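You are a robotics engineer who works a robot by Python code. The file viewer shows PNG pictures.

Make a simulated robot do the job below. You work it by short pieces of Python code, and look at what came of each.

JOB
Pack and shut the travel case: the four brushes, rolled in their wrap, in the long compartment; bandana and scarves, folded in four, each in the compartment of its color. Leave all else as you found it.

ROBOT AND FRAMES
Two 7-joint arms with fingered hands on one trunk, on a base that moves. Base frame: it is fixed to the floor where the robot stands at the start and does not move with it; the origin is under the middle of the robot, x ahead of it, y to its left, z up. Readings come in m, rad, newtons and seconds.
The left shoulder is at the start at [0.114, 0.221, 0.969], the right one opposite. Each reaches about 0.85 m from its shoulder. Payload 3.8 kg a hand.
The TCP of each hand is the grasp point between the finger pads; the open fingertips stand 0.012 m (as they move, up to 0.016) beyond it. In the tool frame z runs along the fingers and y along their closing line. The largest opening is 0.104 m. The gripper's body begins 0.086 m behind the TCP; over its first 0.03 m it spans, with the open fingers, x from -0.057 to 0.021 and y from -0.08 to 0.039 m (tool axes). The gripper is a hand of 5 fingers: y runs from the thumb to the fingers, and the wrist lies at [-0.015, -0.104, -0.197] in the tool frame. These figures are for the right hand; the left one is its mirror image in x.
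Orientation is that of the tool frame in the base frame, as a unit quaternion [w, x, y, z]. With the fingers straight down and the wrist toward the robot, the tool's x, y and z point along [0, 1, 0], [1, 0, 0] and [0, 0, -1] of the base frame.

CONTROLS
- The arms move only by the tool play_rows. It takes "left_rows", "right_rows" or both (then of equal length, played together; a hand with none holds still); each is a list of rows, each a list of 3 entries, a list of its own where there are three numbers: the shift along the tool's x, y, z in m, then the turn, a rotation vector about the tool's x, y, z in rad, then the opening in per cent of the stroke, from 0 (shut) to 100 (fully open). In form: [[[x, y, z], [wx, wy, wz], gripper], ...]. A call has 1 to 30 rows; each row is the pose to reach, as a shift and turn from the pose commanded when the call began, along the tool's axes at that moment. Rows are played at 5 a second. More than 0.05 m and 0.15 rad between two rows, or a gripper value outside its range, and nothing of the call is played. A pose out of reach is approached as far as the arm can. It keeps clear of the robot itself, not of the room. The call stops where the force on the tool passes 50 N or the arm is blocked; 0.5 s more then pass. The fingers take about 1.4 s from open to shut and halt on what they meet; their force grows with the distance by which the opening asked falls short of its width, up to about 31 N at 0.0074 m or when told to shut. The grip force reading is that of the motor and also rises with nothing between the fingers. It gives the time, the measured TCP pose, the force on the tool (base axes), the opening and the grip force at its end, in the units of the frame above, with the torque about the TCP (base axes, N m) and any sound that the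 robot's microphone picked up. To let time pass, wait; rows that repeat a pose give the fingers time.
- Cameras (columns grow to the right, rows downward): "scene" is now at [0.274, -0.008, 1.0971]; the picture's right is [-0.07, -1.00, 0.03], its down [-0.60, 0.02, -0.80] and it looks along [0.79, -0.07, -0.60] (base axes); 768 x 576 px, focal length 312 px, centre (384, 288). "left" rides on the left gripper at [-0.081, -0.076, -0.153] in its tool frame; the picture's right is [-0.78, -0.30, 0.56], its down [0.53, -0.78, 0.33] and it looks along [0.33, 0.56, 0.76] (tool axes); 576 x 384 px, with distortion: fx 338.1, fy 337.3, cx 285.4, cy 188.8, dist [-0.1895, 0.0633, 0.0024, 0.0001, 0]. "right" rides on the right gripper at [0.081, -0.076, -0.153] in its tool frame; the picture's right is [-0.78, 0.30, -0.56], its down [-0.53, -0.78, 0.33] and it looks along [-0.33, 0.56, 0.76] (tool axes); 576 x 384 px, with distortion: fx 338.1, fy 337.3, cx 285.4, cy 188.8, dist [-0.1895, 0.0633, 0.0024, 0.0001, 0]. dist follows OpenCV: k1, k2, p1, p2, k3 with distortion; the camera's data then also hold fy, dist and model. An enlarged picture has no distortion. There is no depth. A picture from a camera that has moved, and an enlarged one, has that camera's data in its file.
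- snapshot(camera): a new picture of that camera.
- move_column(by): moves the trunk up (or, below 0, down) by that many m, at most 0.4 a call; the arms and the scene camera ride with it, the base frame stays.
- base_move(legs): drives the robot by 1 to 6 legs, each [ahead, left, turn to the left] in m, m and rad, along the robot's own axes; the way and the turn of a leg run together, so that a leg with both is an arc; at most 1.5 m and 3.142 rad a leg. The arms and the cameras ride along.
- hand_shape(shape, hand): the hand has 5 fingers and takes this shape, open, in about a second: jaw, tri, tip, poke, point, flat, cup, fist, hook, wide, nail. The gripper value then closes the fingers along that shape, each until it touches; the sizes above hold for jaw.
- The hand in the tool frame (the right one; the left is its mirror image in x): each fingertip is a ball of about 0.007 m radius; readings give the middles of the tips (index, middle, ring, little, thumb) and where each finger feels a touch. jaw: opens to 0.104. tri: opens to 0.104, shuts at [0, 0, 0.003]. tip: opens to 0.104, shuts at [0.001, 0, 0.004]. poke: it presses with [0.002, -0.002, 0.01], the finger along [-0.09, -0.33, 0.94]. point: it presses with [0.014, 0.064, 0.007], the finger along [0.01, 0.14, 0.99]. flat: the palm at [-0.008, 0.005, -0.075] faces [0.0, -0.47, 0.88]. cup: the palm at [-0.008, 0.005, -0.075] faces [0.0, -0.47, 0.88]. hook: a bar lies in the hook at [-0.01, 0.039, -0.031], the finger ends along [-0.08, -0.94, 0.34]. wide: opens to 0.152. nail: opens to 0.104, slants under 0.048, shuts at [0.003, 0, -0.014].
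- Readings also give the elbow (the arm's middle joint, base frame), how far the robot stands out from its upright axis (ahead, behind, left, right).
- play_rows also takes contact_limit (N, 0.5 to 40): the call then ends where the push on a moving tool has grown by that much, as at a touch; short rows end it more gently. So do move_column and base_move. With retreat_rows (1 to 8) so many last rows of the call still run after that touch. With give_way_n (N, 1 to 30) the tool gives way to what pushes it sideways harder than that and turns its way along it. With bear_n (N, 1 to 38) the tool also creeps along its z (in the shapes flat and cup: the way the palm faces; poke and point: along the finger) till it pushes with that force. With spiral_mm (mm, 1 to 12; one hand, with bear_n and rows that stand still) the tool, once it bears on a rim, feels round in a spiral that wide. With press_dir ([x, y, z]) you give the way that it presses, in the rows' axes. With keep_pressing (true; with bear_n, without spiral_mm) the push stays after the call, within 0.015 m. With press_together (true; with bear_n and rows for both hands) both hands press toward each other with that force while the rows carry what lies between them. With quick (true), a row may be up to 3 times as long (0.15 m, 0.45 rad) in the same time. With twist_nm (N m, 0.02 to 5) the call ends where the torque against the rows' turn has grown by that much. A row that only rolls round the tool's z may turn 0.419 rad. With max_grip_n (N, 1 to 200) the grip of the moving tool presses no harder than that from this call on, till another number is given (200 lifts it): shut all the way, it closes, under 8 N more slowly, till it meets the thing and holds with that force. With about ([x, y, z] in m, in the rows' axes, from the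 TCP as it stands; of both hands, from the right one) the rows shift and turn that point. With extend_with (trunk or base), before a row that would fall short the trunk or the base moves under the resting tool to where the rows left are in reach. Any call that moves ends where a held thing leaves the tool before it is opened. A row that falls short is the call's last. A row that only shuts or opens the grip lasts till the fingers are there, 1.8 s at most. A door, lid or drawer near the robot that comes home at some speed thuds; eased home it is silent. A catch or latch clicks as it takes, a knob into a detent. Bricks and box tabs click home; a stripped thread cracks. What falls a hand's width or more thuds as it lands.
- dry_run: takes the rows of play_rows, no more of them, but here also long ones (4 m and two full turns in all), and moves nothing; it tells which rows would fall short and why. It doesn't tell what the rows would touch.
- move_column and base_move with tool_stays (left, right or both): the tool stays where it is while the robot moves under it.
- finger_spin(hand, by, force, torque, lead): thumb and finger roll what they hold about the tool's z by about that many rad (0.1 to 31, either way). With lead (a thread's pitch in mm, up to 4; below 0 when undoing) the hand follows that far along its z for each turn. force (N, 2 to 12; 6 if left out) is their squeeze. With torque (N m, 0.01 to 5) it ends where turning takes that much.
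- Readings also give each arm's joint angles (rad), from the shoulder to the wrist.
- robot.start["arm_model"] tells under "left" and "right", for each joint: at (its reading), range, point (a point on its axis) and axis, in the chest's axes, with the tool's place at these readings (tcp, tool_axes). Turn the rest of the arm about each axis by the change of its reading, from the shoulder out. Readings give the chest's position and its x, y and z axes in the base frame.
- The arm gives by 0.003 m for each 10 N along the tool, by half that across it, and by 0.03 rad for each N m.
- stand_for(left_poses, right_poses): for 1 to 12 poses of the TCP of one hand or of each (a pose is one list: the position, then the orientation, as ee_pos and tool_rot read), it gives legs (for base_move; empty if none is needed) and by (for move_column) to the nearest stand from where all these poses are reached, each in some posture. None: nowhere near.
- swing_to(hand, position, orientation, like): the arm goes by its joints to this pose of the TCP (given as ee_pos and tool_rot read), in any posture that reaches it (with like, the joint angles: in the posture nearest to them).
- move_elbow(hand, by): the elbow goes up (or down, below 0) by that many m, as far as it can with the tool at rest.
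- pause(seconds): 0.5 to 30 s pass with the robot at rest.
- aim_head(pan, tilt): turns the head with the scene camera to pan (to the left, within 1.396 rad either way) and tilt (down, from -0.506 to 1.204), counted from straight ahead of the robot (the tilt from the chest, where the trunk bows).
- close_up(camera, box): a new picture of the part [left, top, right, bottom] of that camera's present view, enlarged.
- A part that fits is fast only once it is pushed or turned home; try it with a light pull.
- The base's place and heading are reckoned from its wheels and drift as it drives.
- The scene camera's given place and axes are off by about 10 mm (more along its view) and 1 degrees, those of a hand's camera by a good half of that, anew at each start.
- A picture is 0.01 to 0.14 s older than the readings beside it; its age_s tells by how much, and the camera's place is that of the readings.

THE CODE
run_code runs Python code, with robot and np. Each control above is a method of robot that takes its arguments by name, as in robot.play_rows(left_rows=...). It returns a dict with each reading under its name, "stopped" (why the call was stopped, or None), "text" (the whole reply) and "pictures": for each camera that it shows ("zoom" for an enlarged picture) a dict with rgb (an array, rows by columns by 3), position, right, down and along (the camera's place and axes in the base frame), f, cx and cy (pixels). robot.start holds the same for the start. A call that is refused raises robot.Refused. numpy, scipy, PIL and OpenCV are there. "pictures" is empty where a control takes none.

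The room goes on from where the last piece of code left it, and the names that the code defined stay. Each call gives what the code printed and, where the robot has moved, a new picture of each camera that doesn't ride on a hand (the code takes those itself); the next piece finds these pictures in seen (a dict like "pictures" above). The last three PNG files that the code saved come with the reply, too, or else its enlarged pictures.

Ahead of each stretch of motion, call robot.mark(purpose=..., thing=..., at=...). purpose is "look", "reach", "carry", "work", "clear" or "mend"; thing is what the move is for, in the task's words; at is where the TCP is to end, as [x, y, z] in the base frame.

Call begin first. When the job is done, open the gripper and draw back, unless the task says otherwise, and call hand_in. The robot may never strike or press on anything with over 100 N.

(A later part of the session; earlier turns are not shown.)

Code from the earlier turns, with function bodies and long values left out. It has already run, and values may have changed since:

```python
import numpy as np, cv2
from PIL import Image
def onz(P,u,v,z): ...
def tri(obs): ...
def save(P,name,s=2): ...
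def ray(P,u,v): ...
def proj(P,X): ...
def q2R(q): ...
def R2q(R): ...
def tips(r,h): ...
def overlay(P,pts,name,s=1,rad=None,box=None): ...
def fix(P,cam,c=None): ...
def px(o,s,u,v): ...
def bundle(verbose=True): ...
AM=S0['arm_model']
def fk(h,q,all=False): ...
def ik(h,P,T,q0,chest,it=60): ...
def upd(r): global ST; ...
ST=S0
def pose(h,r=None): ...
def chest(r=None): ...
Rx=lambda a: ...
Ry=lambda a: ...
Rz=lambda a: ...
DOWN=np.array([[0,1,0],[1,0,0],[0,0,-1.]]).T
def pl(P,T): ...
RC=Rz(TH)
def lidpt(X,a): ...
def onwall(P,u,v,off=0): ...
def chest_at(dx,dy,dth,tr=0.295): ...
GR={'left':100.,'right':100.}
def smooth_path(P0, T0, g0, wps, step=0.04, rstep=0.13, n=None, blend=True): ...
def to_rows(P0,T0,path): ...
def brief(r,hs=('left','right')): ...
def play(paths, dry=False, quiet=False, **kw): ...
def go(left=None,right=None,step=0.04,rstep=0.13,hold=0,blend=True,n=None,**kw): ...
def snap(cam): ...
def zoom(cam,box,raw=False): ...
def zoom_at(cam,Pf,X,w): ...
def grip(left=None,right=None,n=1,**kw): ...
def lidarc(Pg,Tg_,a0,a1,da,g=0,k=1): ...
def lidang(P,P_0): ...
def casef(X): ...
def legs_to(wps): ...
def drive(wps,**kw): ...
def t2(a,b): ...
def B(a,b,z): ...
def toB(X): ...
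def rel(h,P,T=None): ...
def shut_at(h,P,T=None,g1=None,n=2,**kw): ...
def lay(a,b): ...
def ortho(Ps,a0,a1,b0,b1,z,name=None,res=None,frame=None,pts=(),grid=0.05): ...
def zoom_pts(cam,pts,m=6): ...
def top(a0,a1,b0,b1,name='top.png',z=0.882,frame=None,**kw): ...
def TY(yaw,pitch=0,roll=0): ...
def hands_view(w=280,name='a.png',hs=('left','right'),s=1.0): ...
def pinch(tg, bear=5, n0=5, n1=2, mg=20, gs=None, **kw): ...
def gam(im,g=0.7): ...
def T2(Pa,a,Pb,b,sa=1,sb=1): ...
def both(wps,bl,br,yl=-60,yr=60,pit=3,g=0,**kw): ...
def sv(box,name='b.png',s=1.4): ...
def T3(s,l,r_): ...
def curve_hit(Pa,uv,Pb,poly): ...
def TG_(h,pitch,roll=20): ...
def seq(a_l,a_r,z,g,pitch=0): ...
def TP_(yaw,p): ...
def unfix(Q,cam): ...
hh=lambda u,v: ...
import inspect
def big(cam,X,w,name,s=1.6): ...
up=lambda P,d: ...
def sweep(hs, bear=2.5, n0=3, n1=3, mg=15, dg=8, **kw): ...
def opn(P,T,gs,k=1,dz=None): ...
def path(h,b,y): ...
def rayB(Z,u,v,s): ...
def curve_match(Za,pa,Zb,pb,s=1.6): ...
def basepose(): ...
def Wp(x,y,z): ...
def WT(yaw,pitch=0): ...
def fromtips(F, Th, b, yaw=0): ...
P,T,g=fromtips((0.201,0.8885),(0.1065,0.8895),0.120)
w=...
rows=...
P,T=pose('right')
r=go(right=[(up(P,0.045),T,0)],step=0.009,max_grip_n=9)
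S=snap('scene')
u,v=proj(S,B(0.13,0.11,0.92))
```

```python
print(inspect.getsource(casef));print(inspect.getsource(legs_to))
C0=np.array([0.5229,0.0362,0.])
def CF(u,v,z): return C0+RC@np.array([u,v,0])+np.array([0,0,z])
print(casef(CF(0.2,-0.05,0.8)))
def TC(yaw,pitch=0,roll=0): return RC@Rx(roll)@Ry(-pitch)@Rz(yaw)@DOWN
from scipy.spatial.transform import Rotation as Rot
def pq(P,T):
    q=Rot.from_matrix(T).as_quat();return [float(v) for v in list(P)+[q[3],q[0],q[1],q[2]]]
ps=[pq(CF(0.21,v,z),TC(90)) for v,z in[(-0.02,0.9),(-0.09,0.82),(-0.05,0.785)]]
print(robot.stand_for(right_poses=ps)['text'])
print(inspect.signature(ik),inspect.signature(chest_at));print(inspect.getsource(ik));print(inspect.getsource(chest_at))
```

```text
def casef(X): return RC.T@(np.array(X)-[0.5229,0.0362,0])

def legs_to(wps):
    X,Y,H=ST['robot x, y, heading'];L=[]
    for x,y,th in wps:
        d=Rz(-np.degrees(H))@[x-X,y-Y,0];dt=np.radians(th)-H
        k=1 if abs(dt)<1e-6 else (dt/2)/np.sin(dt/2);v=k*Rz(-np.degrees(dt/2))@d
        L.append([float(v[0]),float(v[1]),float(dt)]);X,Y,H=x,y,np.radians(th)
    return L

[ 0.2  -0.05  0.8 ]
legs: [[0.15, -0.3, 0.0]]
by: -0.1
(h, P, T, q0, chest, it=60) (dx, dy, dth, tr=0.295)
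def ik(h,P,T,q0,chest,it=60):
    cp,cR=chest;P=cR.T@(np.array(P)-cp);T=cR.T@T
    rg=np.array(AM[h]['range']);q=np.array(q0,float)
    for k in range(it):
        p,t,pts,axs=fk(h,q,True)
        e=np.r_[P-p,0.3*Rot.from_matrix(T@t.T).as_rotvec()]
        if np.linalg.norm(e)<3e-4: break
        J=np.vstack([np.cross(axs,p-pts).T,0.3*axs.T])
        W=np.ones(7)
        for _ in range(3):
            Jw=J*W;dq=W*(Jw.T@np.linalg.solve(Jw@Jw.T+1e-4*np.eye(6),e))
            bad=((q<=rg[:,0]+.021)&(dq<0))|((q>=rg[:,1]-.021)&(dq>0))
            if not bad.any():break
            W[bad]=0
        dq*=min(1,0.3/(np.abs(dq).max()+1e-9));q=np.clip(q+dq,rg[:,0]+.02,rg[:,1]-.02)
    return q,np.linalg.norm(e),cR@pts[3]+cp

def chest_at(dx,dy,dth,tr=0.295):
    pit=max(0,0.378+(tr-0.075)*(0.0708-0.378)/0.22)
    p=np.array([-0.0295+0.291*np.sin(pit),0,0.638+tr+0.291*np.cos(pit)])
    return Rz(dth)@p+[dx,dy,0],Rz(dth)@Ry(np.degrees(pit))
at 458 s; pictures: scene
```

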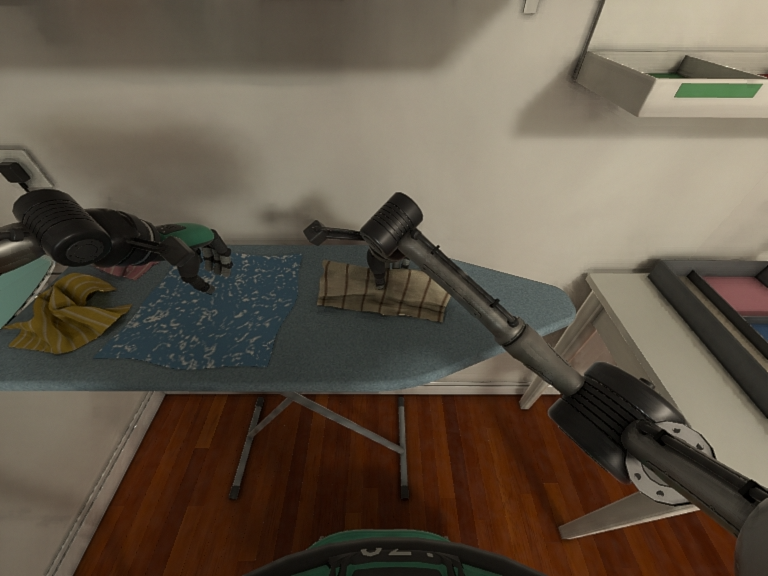

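```python
q0=[0.6,0.5,-0.6,1.4,1.2,-1.3,-0.8]
for st in [(0.24,0.30,0),(0.24,0.25,0),(0.24,0.2,0),(0.24,0.3,-10),(0.24,0.25,-10)]:
    ch=chest_at(*st);out=[]
    for u in (0.19,0.24):
      for v,z in[(-0.02,0.9),(-0.09,0.82),(-0.05,0.785)]:
        q,e,el=ik('right',CF(u,v,z),TC(90),q0,ch);out.append((round(e,4),round(q[3],2)))
    print(st,out,el.round(2),q.round(2))
print(AM['right']['range'])
```

```text
(0.24, 0.3, 0) [(np.float64(0.0002), np.float64(1.44)), (np.float64(0.0002), np.float64(1.1)), (np.float64(0.0001), np.float64(1.12)), (np.float64(0.0), np.float64(1.16)), (np.float64(0.0001), np.float64(0.73)), (np.float64(0.0), np.float64(0.76))] [ 0.47 -0.06  1.06] [ 0.86  0.54 -0.57  0.76  1.41 -1.52 -1.78]
(0.24, 0.25, 0) [(np.float64(0.0), np.float64(1.51)), (np.float64(0.0), np.float64(1.22)), (np.float64(0.0), np.float64(1.22)), (np.float64(0.0001), np.float64(1.24)), (np.float64(0.0002), np.float64(0.89)), (np.float64(0.0001), np.float64(0.89))] [ 0.47 -0.1   1.04] [ 0.81  0.51 -0.59  0.89  1.4  -1.48 -1.66]
(0.24, 0.2, 0) [(np.float64(0.0), np.float64(1.55)), (np.float64(0.0), np.float64(1.31)), (np.float64(0.0002), np.float64(1.28)), (np.float64(0.0), np.float64(1.28)), (np.float64(0.0), np.float64(1.0)), (np.float64(0.0), np.float64(0.97))] [ 0.47 -0.13  1.04] [ 0.8   0.46 -0.62  0.97  1.37 -1.44 -1.55]
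(0.24, 0.3, -10) [(np.float64(0.0), np.float64(1.23)), (np.float64(0.0), np.float64(0.82)), (np.float64(0.0), np.float64(0.85)), (np.float64(0.0001), np.float64(0.87)), (np.float64(0.012), np.float64(0.39)), (np.float64(0.0094), np.float64(0.38))] [0.5  0.01 1.12] [ 1.1   0.25 -0.7   0.38  1.35 -1.51 -1.93]
(0.24, 0.25, -10) [(np.float64(0.0), np.float64(1.3)), (np.float64(0.0001), np.float64(0.97)), (np.float64(0.0), np.float64(0.97)), (np.float64(0.0), np.float64(0.96)), (np.float64(0.0001), np.float64(0.4)), (np.float64(0.0001), np.float64(0.4))] [ 0.48 -0.05  1.09] [ 1.09  0.18 -0.71  0.4   1.34 -1.47 -1.86]
[[-1.15192, 2.96706], [-0.40143, 2.56563], [-2.56563, 2.56563], [0.03491, 2.51327], [-2.86234, 2.86234], [-2.00713, 2.00713], [-3.00197, 3.00197]]
at 458 s; pictures: none, as the robot has not moved
```

```python
robot.mark(purpose='carry',thing='brush roll',at=CF(0.19,-0.02,0.785).tolist())
P,T=pose('right')
w=[(up(P,0.055),T,0),(Wp(0.50,-0.10,1.005),WT(90+2,0),0)]
go(right=w,step=0.025,rstep=0.11,dry=True)
r=go(right=w,step=0.025,rstep=0.11)
S=snap('scene');u,v=proj(S,pose('right')[0]);ZS=sv([u-110,v-70,u+110,v+95],'b.png',1.3)
H=hands_view(w=560,name='a.png',hs=('right',),s=1.5)
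```

```text
every row is in reach
right fingertips at the last pose, as now bent (base frame): [[0.747, 0.695, 1.002], [0.764, 0.697, 1.003], [0.781, 0.698, 1.006], [0.796, 0.7, 1.018], [0.755, 0.675, 1.004]]
t 462.0 stopped: None 
  right [0.7549, 0.6844, 1.0054] F [-0.3, 1.0, -1.0] w 0.0051 gf 9.4 q [0.983, 0.532, -0.649, 1.536, 1.468, -1.621, -0.88] el [0.5306, 0.4058, 1.0803] [('right_touch', [None, None, [-0.028, 0.004, -0.0029], None, [-0.0005, -0.004, -0.0053]])]
  NOTE: right joints allow a turn about the tool's z of: [2.094, -2.094]
at 465 s; pictures: scene, b.png, a.png
```

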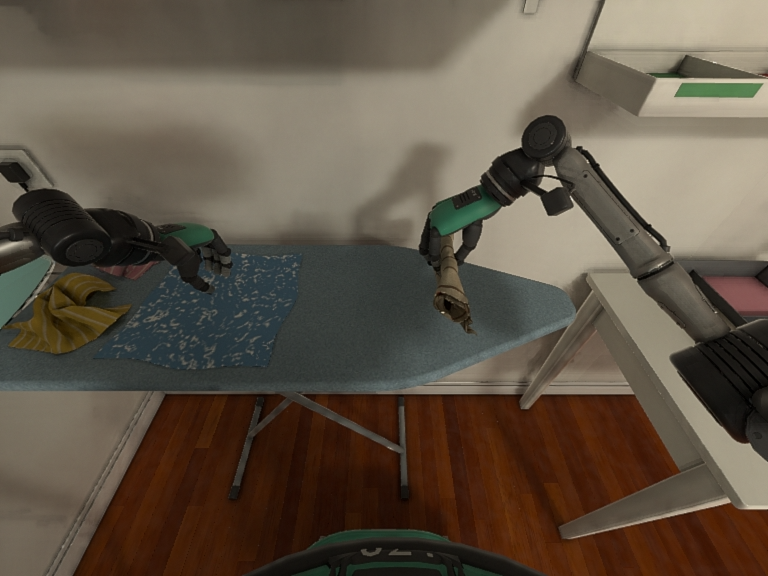

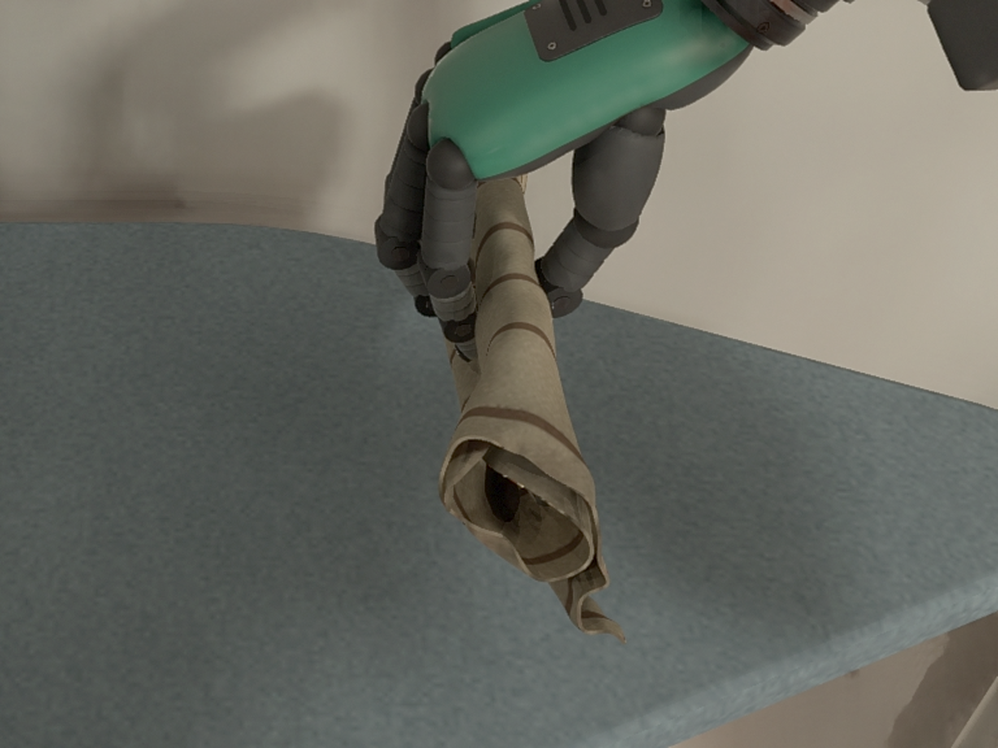

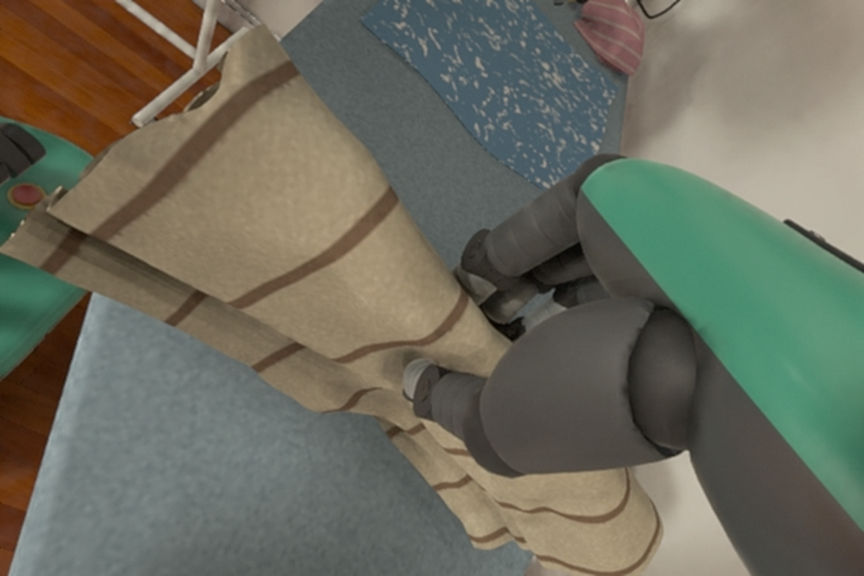

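```python
ZS=sv([420,270,490,340],'b.png',1.2)
S=snap('left');save(S,'c.png',1.5)
print(ST['right_fingertips'],ST['right_moment'])
```

```text
[[0.0069, 0.0093, 0.0033], [-0.0108, 0.0096, 0.0019], [-0.0279, 0.0088, -0.0002], [-0.0423, 0.0071, -0.0122], [0.0002, -0.0079, 0.0019]] [-0.01, -0.02, -0.02]
at 469 s; pictures: b.png, c.png
```

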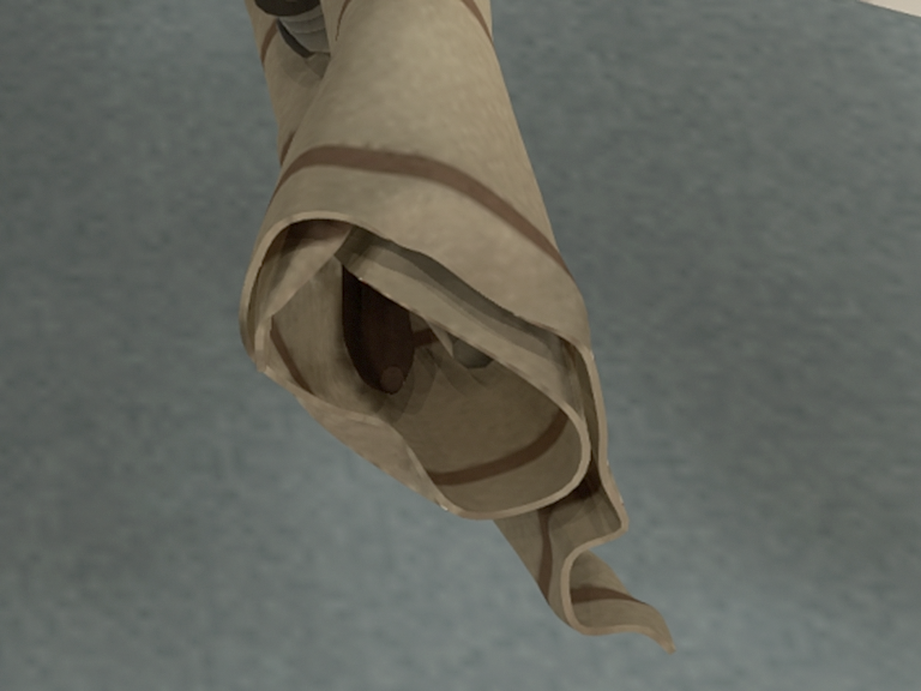

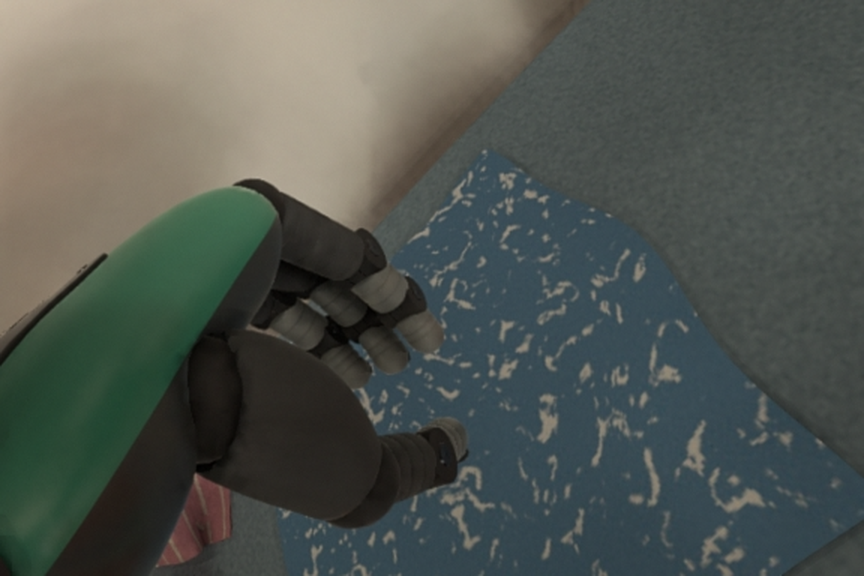

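```python
r=drive([(0.24,0.27,3)])
brief(r)
S=snap('scene');save(S,'c.png',1.3)
u,v=proj(S,pose('right')[0]);ZS=sv([u-110,v-70,u+110,v+95],'b.png',1.3)
H=hands_view(w=560,name='a.png',hs=('right',),s=1.5)
```

```text
base [0.2422, 0.2689, 0.038] None t 488.8
t 488.8 stopped: None 
  left [0.7119, 0.5817, 0.9882] F [-0.4, -0.4, 1.0] w 0.0254 gf 0.1 q [0.784, 1.41, -0.815, 2.108, 1.037, -0.887, 0.534] el [0.3061, 0.7792, 1.1823] []
  right [0.7411, 0.1913, 1.0066] F [-0.2, -1.5, -1.4] w 0.0051 gf 9.0 q [0.983, 0.532, -0.649, 1.536, 1.466, -1.621, -0.876] el [0.504, -0.0691, 1.0781] [('right_touch', [None, None, [-0.0285, 0.0046, -0.0027], None, [-0.0003, -0.0037, -0.0056]])]
at 492 s; pictures: scene, c.png, b.png, a.png
```

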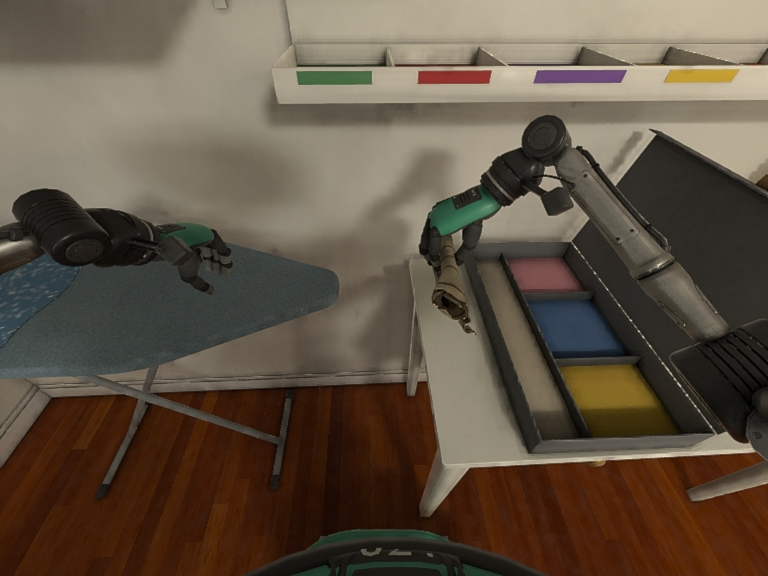

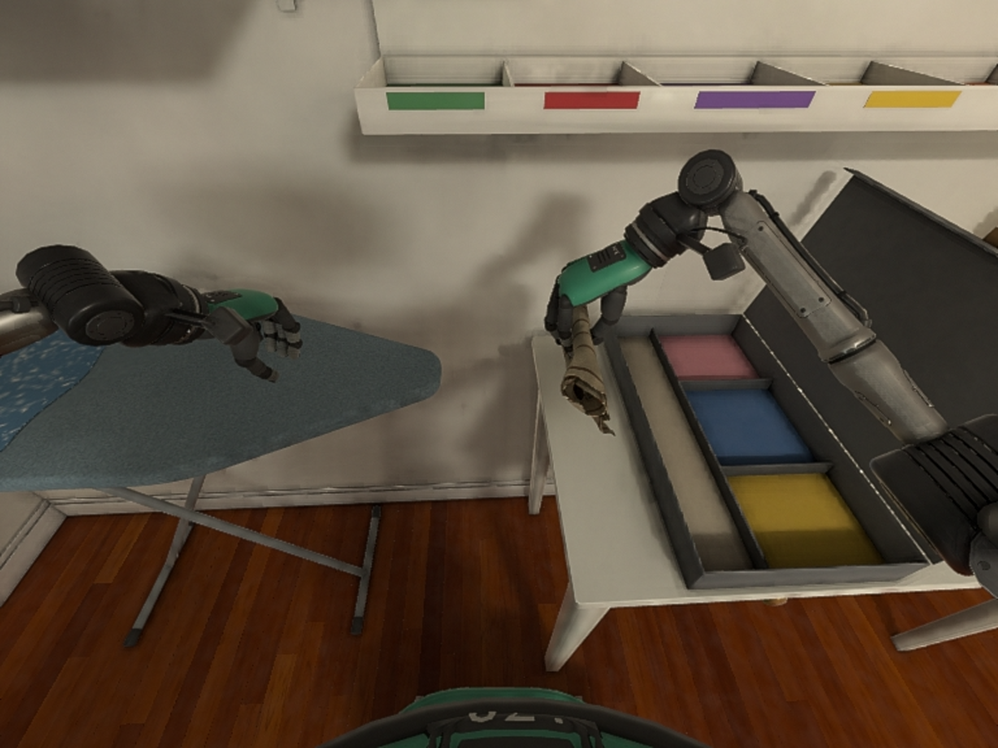

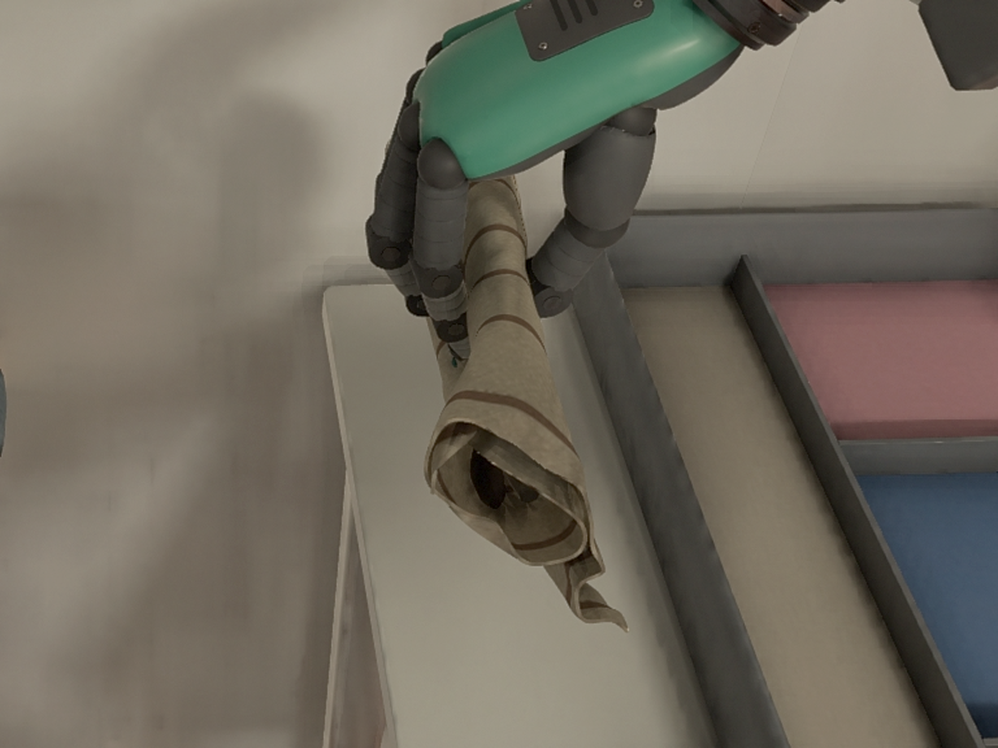

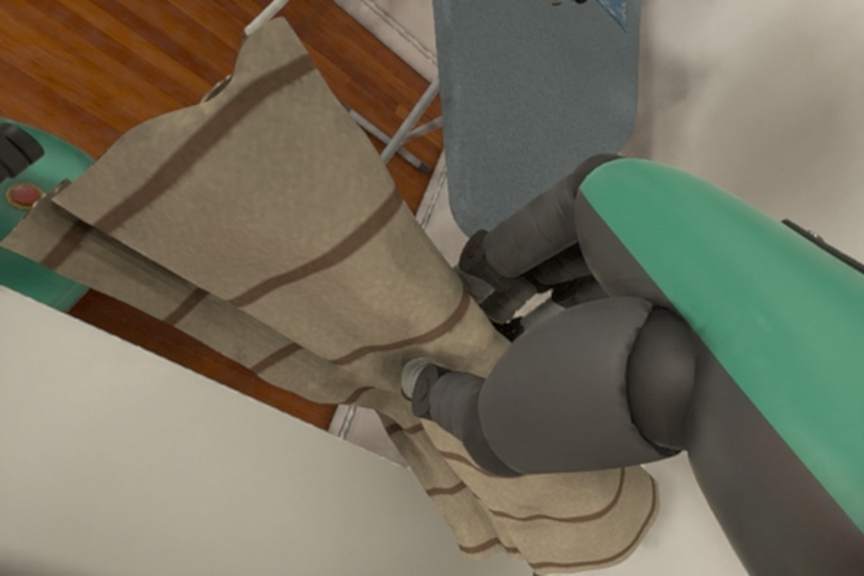

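```python
Z=top(-0.04,0.56,-0.36,0.06,name='top.png',z=0.82,frame=CF)
ortho(Z,-0.04,0.56,-0.36,0.06,0.765,'b.png',frame=CF)
S=snap('scene');ZS=zoom('scene',[415,255,495,345]);ZR=big('right',pose('right')[0]+np.array([-0.1,0,-0.02]),260,'a.png')
im=Image.fromarray(gam(ZS['rgb']));print(im.size)
```

```text
(768, 576)
at 499 s; pictures: top.png, b.png, a.png
```

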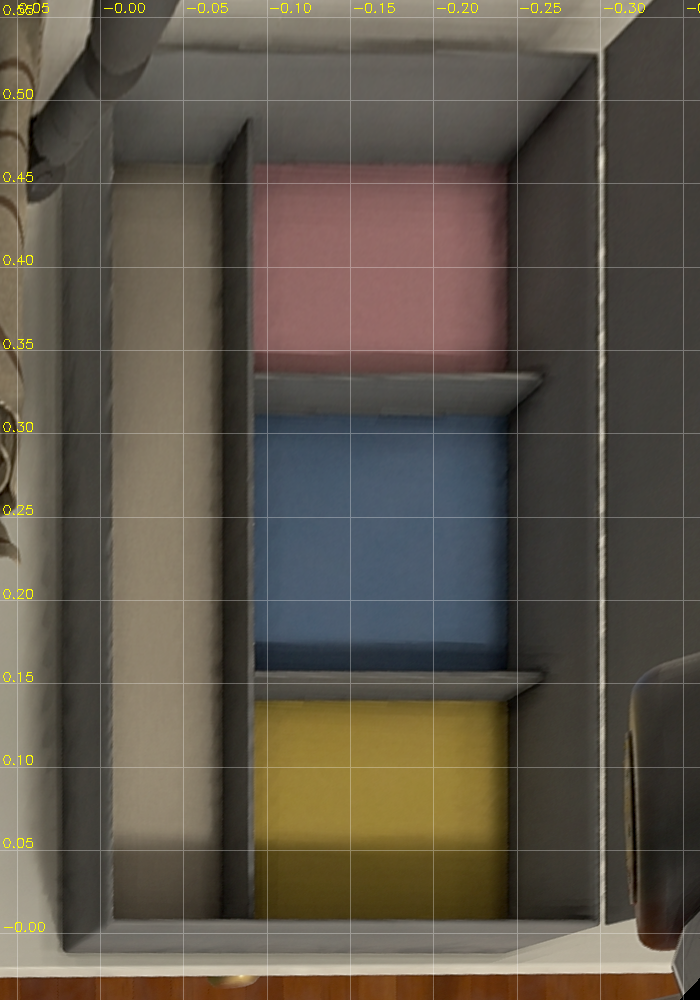

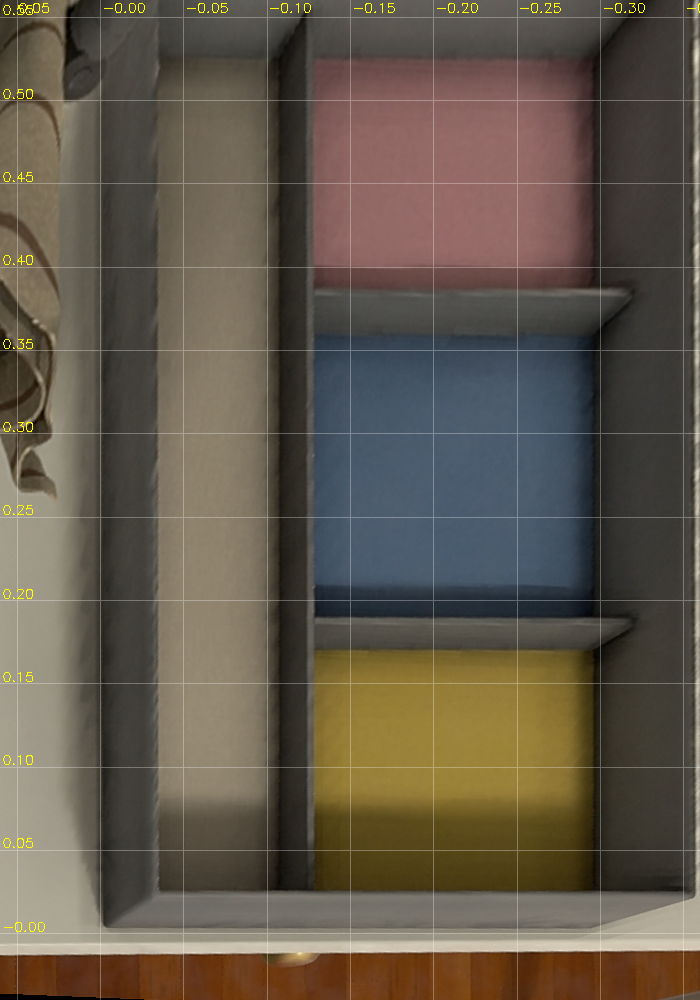

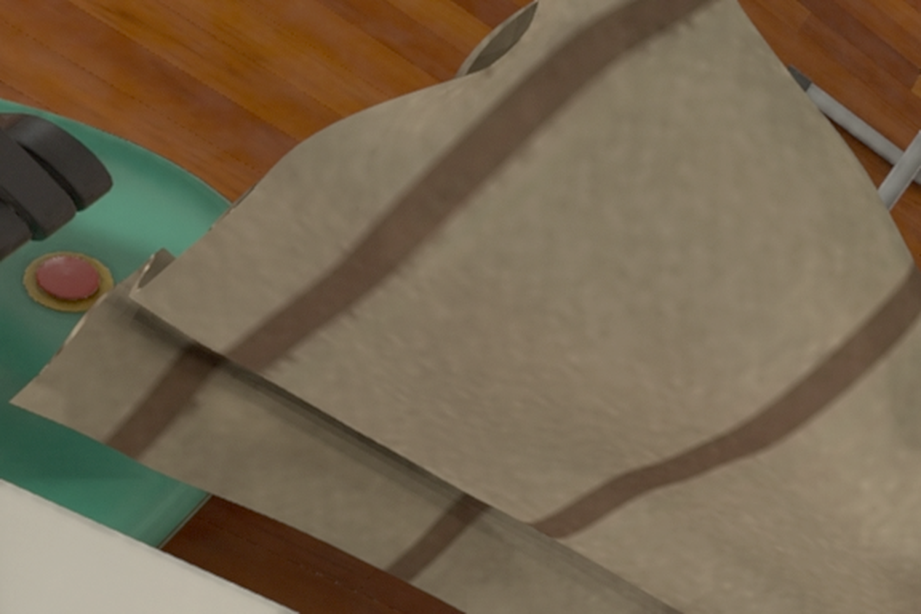

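```python
im.save('b.png')
P,T=pose('right')
def T3(Pa,a,Pb,b,sa=1,sb=1):
    X,e=tri([(Pa,a[0]/sa,a[1]/sa),(Pb,b[0]/sb,b[1]/sb)]);return X,e
X,e=T3(ZR,(10,403),S,(476,334),1.6,1);print('tail corner',RC.T@(X-P),e)
print(casef(P))
```

```text
tail corner [-0.1262 -0.0238 -0.0215] [array([11.9, -3.5]), array([1.2, 0.5])]
[0.2311 0.1351 1.0066]
at 499 s; pictures: b.png
```

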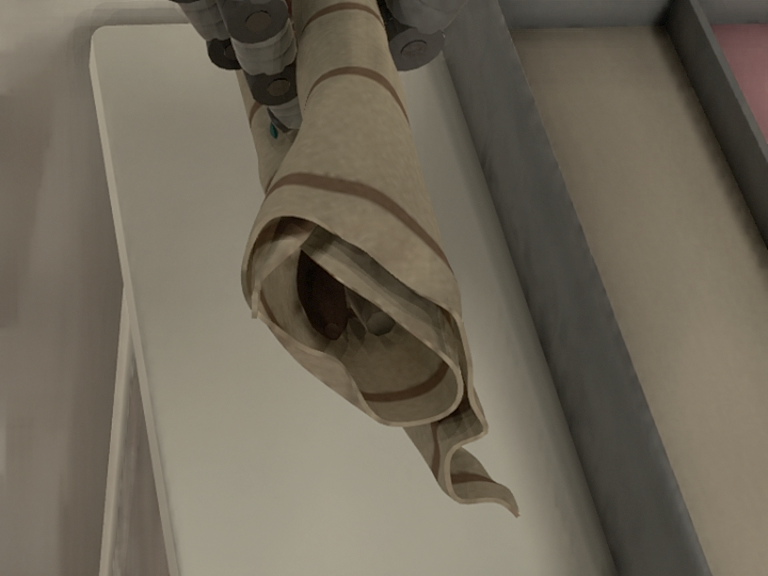

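```python
def onplane(Z,u,v,P0,n):
    X0=np.array(Z['position']);d=onz(Z,u,v,0.5)-X0
    return X0+d*((P0-X0)@n)/(d@n)
n=RC[:,0]
for name,uv in [('top',(290,217)),('left',(245,290)),('bottom',(400,425)),('right',(463,370)),('Z1',(485,432)),('Z2',(447,485)),('tip',(518,515))]:
    print(name,(RC.T@(onplane(ZS,*uv,P-0.122*n,n)-P)).round(3))
PRt=snap('right');save(PRt,'a.png',1.6)
PLt=snap('left');print(proj(PLt,P))
# rays of far-end points on the plane v=-0.005
for name,uv in [('far tail',(310,368)),('far low',(360,381)),('far top',(438,335))]:
    print(name,[(RC.T@(onplane(PRt,*uv,P+0.125*n,n)-P)).round(3)])
```

```text
top [-0.122  0.042  0.073]
left [-0.122  0.049  0.052]
bottom [-0.122  0.009  0.006]
right [-0.122 -0.001  0.024]
Z1 [-0.122 -0.011  0.002]
Z2 [-0.122 -0.006 -0.017]
tip [-0.122 -0.025 -0.03 ]
[ 9351.2797 -9188.7243]
far tail [array([ 0.125, -0.03 , -0.122])]
far low [array([ 0.125, -0.035, -0.059])]
far top [array([ 0.125, -0.001,  0.003])]
at 503 s; pictures: a.png
```

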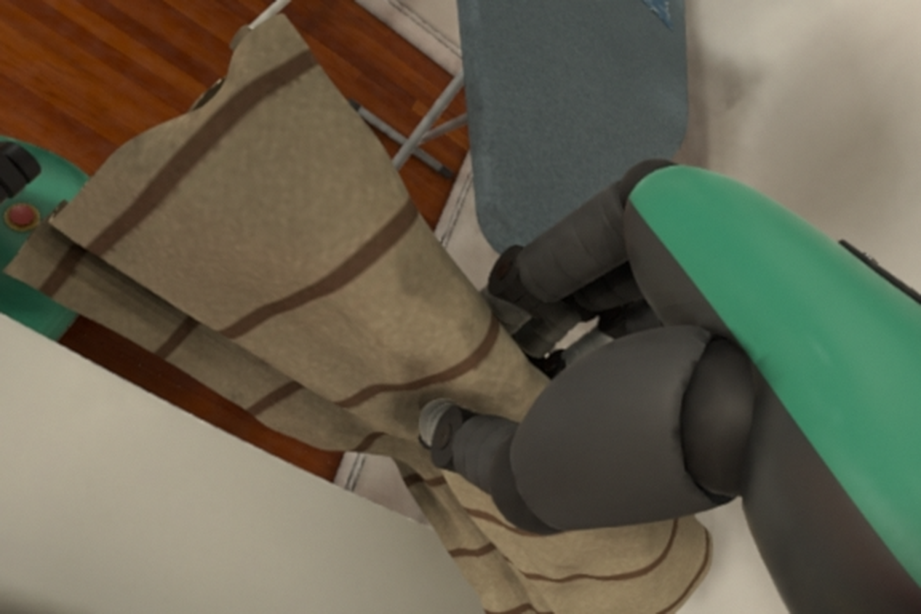

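```python
TQ=TC(98,14)
robot.mark(purpose='carry',thing='brush roll',at=CF(0.205,-0.058,0.787).tolist())
w=[(CF(0.215,0.03,0.96),TC(96,10),0),(CF(0.205,-0.03,0.905),TQ,0),(CF(0.205,-0.034,0.852),TQ,0)]
go(right=w+[(CF(0.205,-0.08,0.803),TQ,0),(CF(0.205,-0.058,0.785),TQ,0)],step=0.03,dry=True)
r=go(right=w,step=0.022,rstep=0.06)
S=snap('scene');u,v=proj(S,pose('right')[0]);ZS=sv([u-80,v-60,u+100,v+100],'b.png',1.4)
PRt=snap('right');save(PRt,'a.png',1.6)
```

```text
every row is in reach
right fingertips at the last pose, as now bent (base frame): [[0.725, 0.005, 0.779], [0.742, 0.01, 0.785], [0.757, 0.015, 0.791], [0.768, 0.015, 0.806], [0.734, -0.008, 0.782]]
t 507.0 stopped: None 
  right [0.7303, 0.0215, 0.8506] F [-0.2, 0.1, -1.2] w 0.0052 gf 9.2 q [0.518, 0.853, -0.463, 1.517, 1.538, -1.377, -1.627] el [0.4015, -0.152, 1.0502] [('right_touch', [None, None, None, [-0.0407, 0.0021, -0.0088], [0.0006, -0.0041, -0.0065]])]
  NOTE: right joints allow a turn about the tool's z of: [3.491, -1.92]
at 509 s; pictures: scene, b.png, a.png
```

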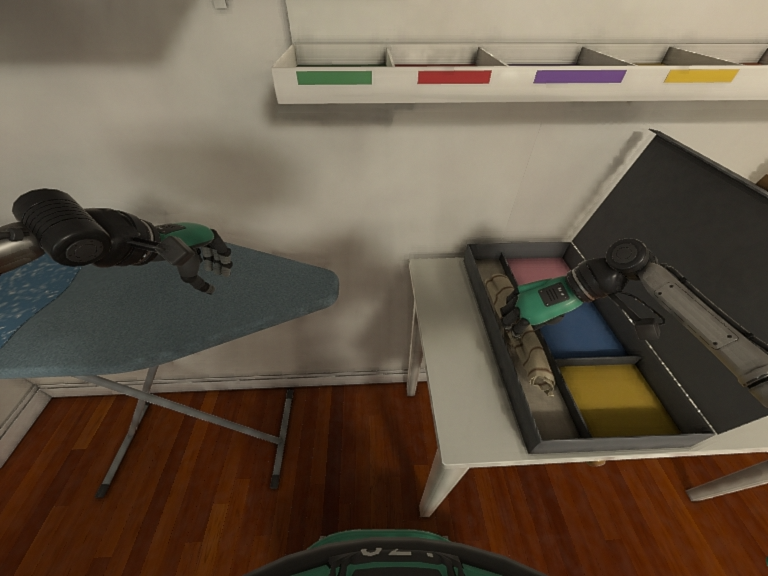

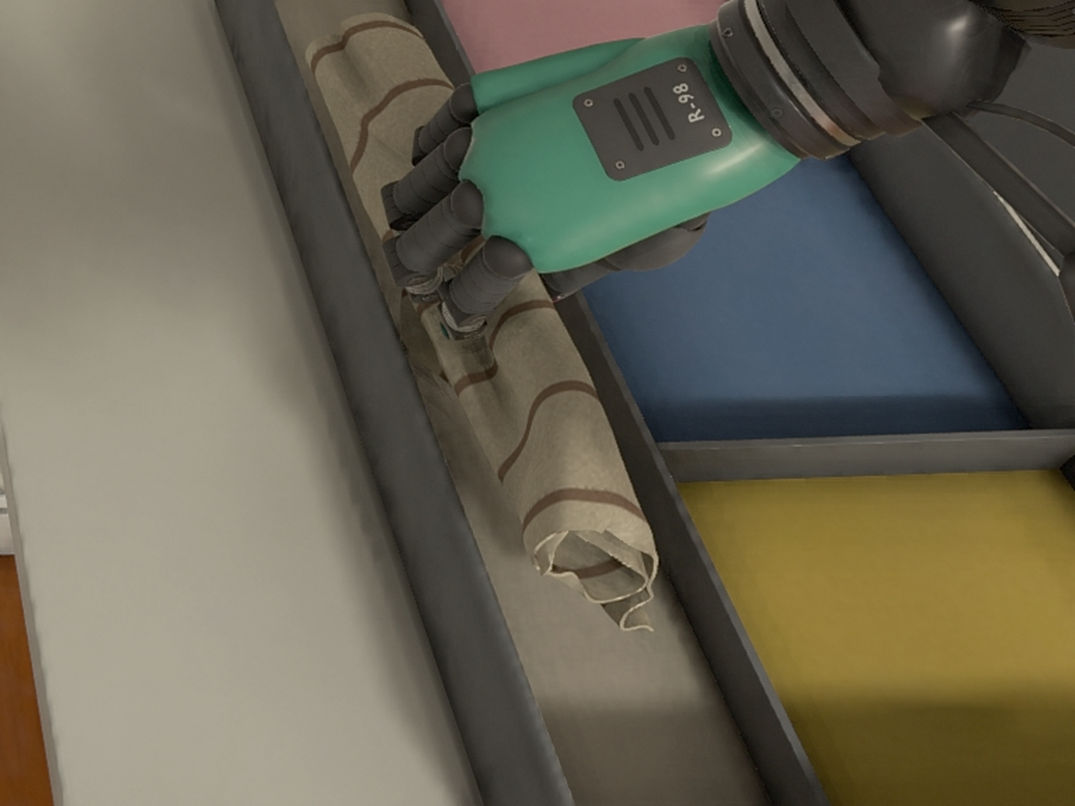

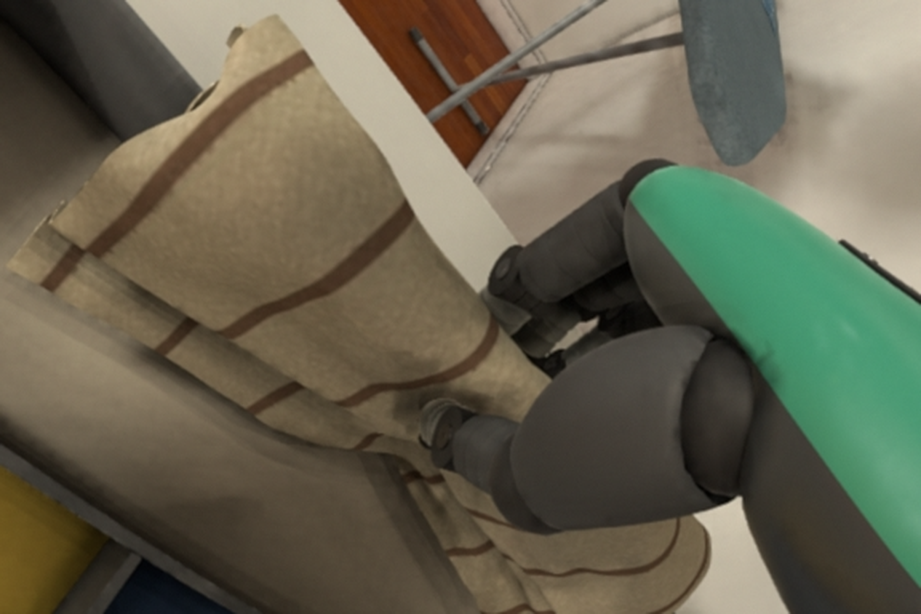

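```python
w=[(CF(0.205,-0.040,0.822),TQ,0),(CF(0.205,-0.060,0.810),TQ,0),(CF(0.205,-0.081,0.801),TQ,0)]
r=go(right=w,step=0.008,rstep=0.06)
S=snap('scene');u,v=proj(S,pose('right')[0]);ZS=sv([u-80,v-60,u+100,v+100],'b.png',1.4)
PRt=snap('right');save(PRt,'a.png',1.6)
u,v=proj(S,CF(0.08,-0.07,0.79));ZS=sv([u-32,v-24,u+32,v+24],'c.png',1.1)
```

```text
t 515.1 stopped: None 
  right [0.7358, -0.0264, 0.8019] F [0.3, 0.4, -0.2] w 0.0052 gf 9.0 q [0.503, 0.833, -0.452, 1.309, 1.557, -1.367, -1.84] el [0.3987, -0.1502, 1.0457] [('right_touch', [None, None, None, [-0.0412, 0.0027, -0.0087], [-0.0002, -0.0045, -0.0073]])]
  NOTE: right joints allow a turn about the tool's z of: [3.316, -1.745]
at 519 s; pictures: scene, b.png, a.png, c.png
```

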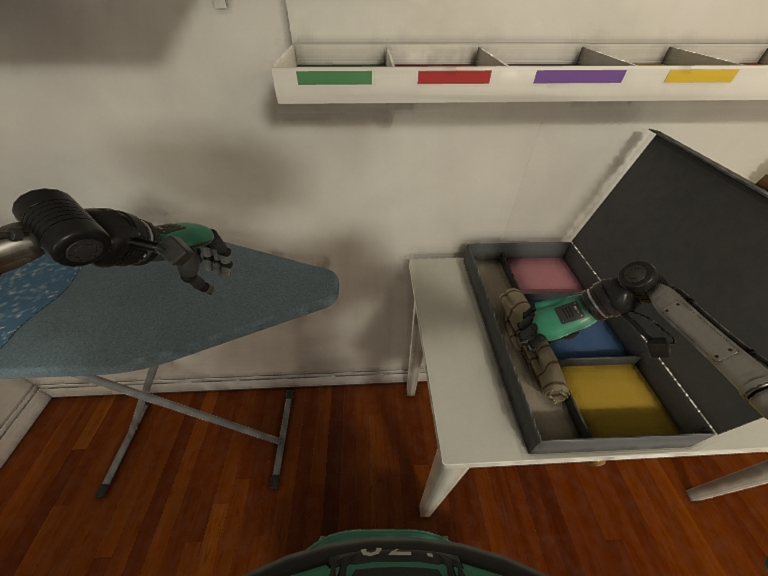

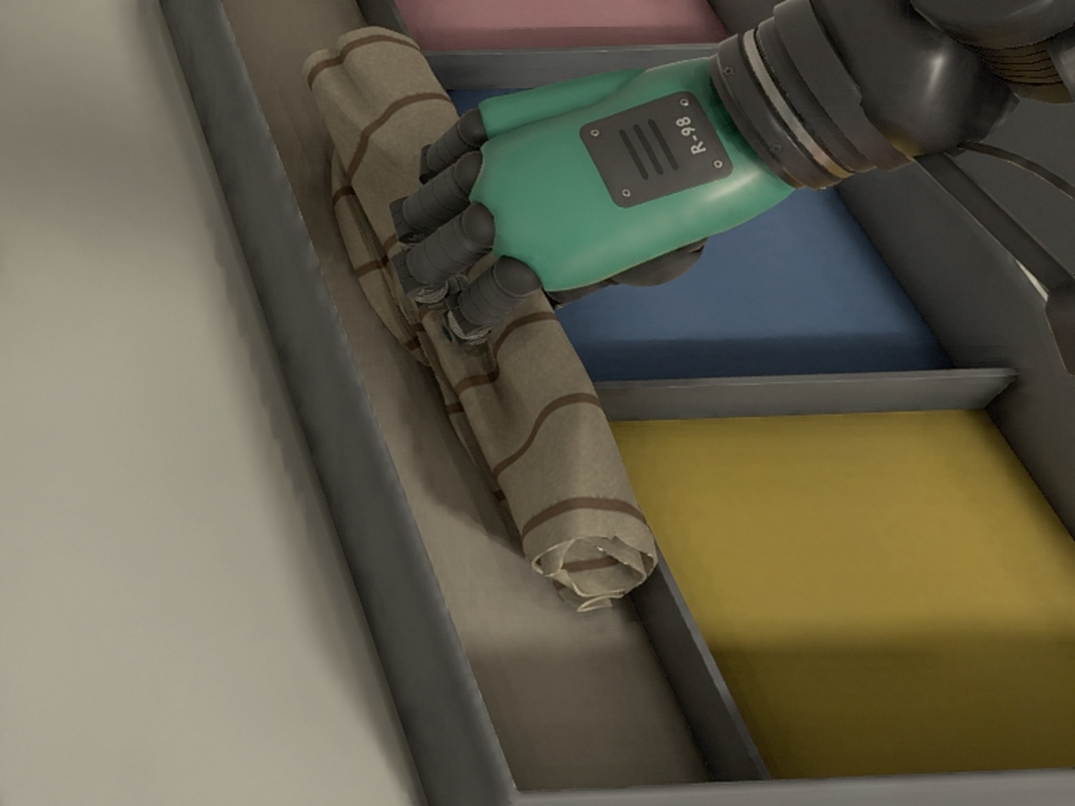

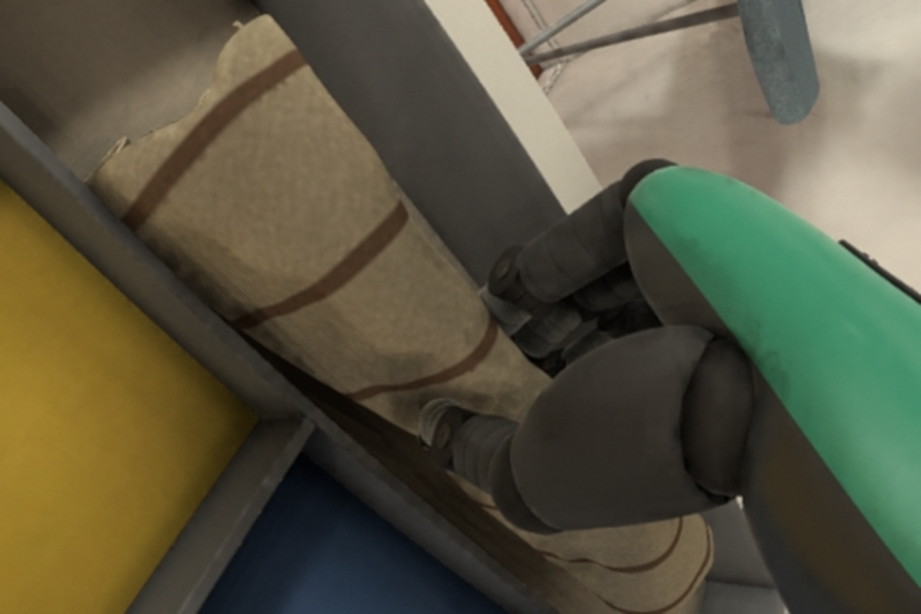

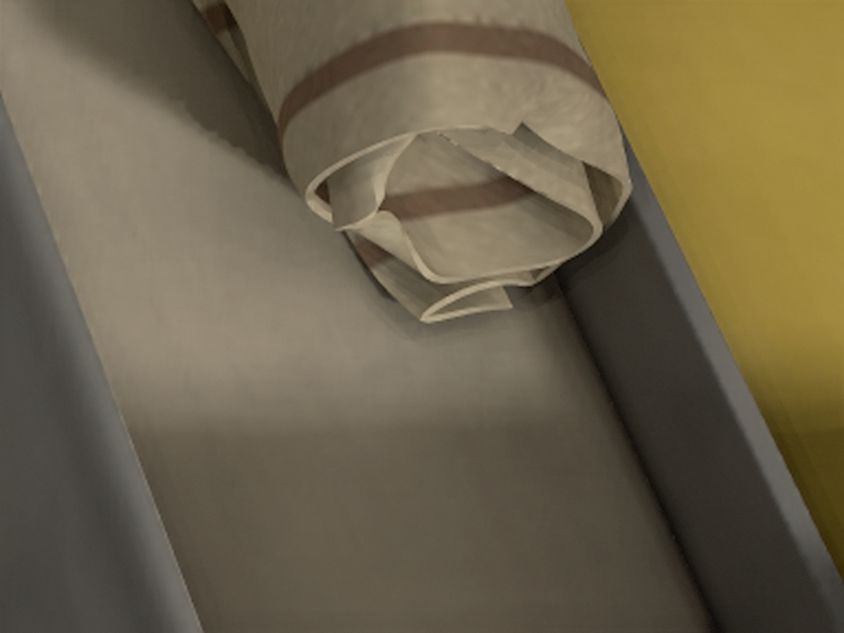

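```python
r=go(right=[(CF(0.205,-0.066,0.786),TC(97,12),0)],step=0.004,contact_limit=2.0)
print(casef(pose('right')[0]))
S=snap('scene');u,v=proj(S,pose('right')[0]);ZS=sv([u-80,v-60,u+100,v+100],'b.png',1.4)
u,v=proj(S,CF(0.08,-0.07,0.79));ZS=sv([u-32,v-24,u+32,v+24],'c.png',1.1)
```

```text
t 523.2 stopped: stopped in row 5 (right hand): the force on the tool changed by as much as was asked; the commanded pose now lies on the row's line, as far along as the tool got 
  right [0.7341, -0.0204, 0.7965] F [-0.7, 0.1, -0.3] w 0.0056 gf 8.7 q [0.508, 0.817, -0.464, 1.299, 1.545, -1.367, -1.819] el [0.4003, -0.1493, 1.0405] [('right_touch', [None, None, None, [-0.0411, 0.0023, -0.0093], [-0.0001, -0.0043, -0.0067]])]
  NOTE: right joints allow a turn about the tool's z of: [3.316, -1.745] | stopped in row 5 (right hand): the force on the tool changed by as much as was asked; the commanded pose now lies on the row's line, as far along as the tool got
[ 0.2053 -0.0752  0.7965]
at 526 s; pictures: scene, b.png, c.png
```

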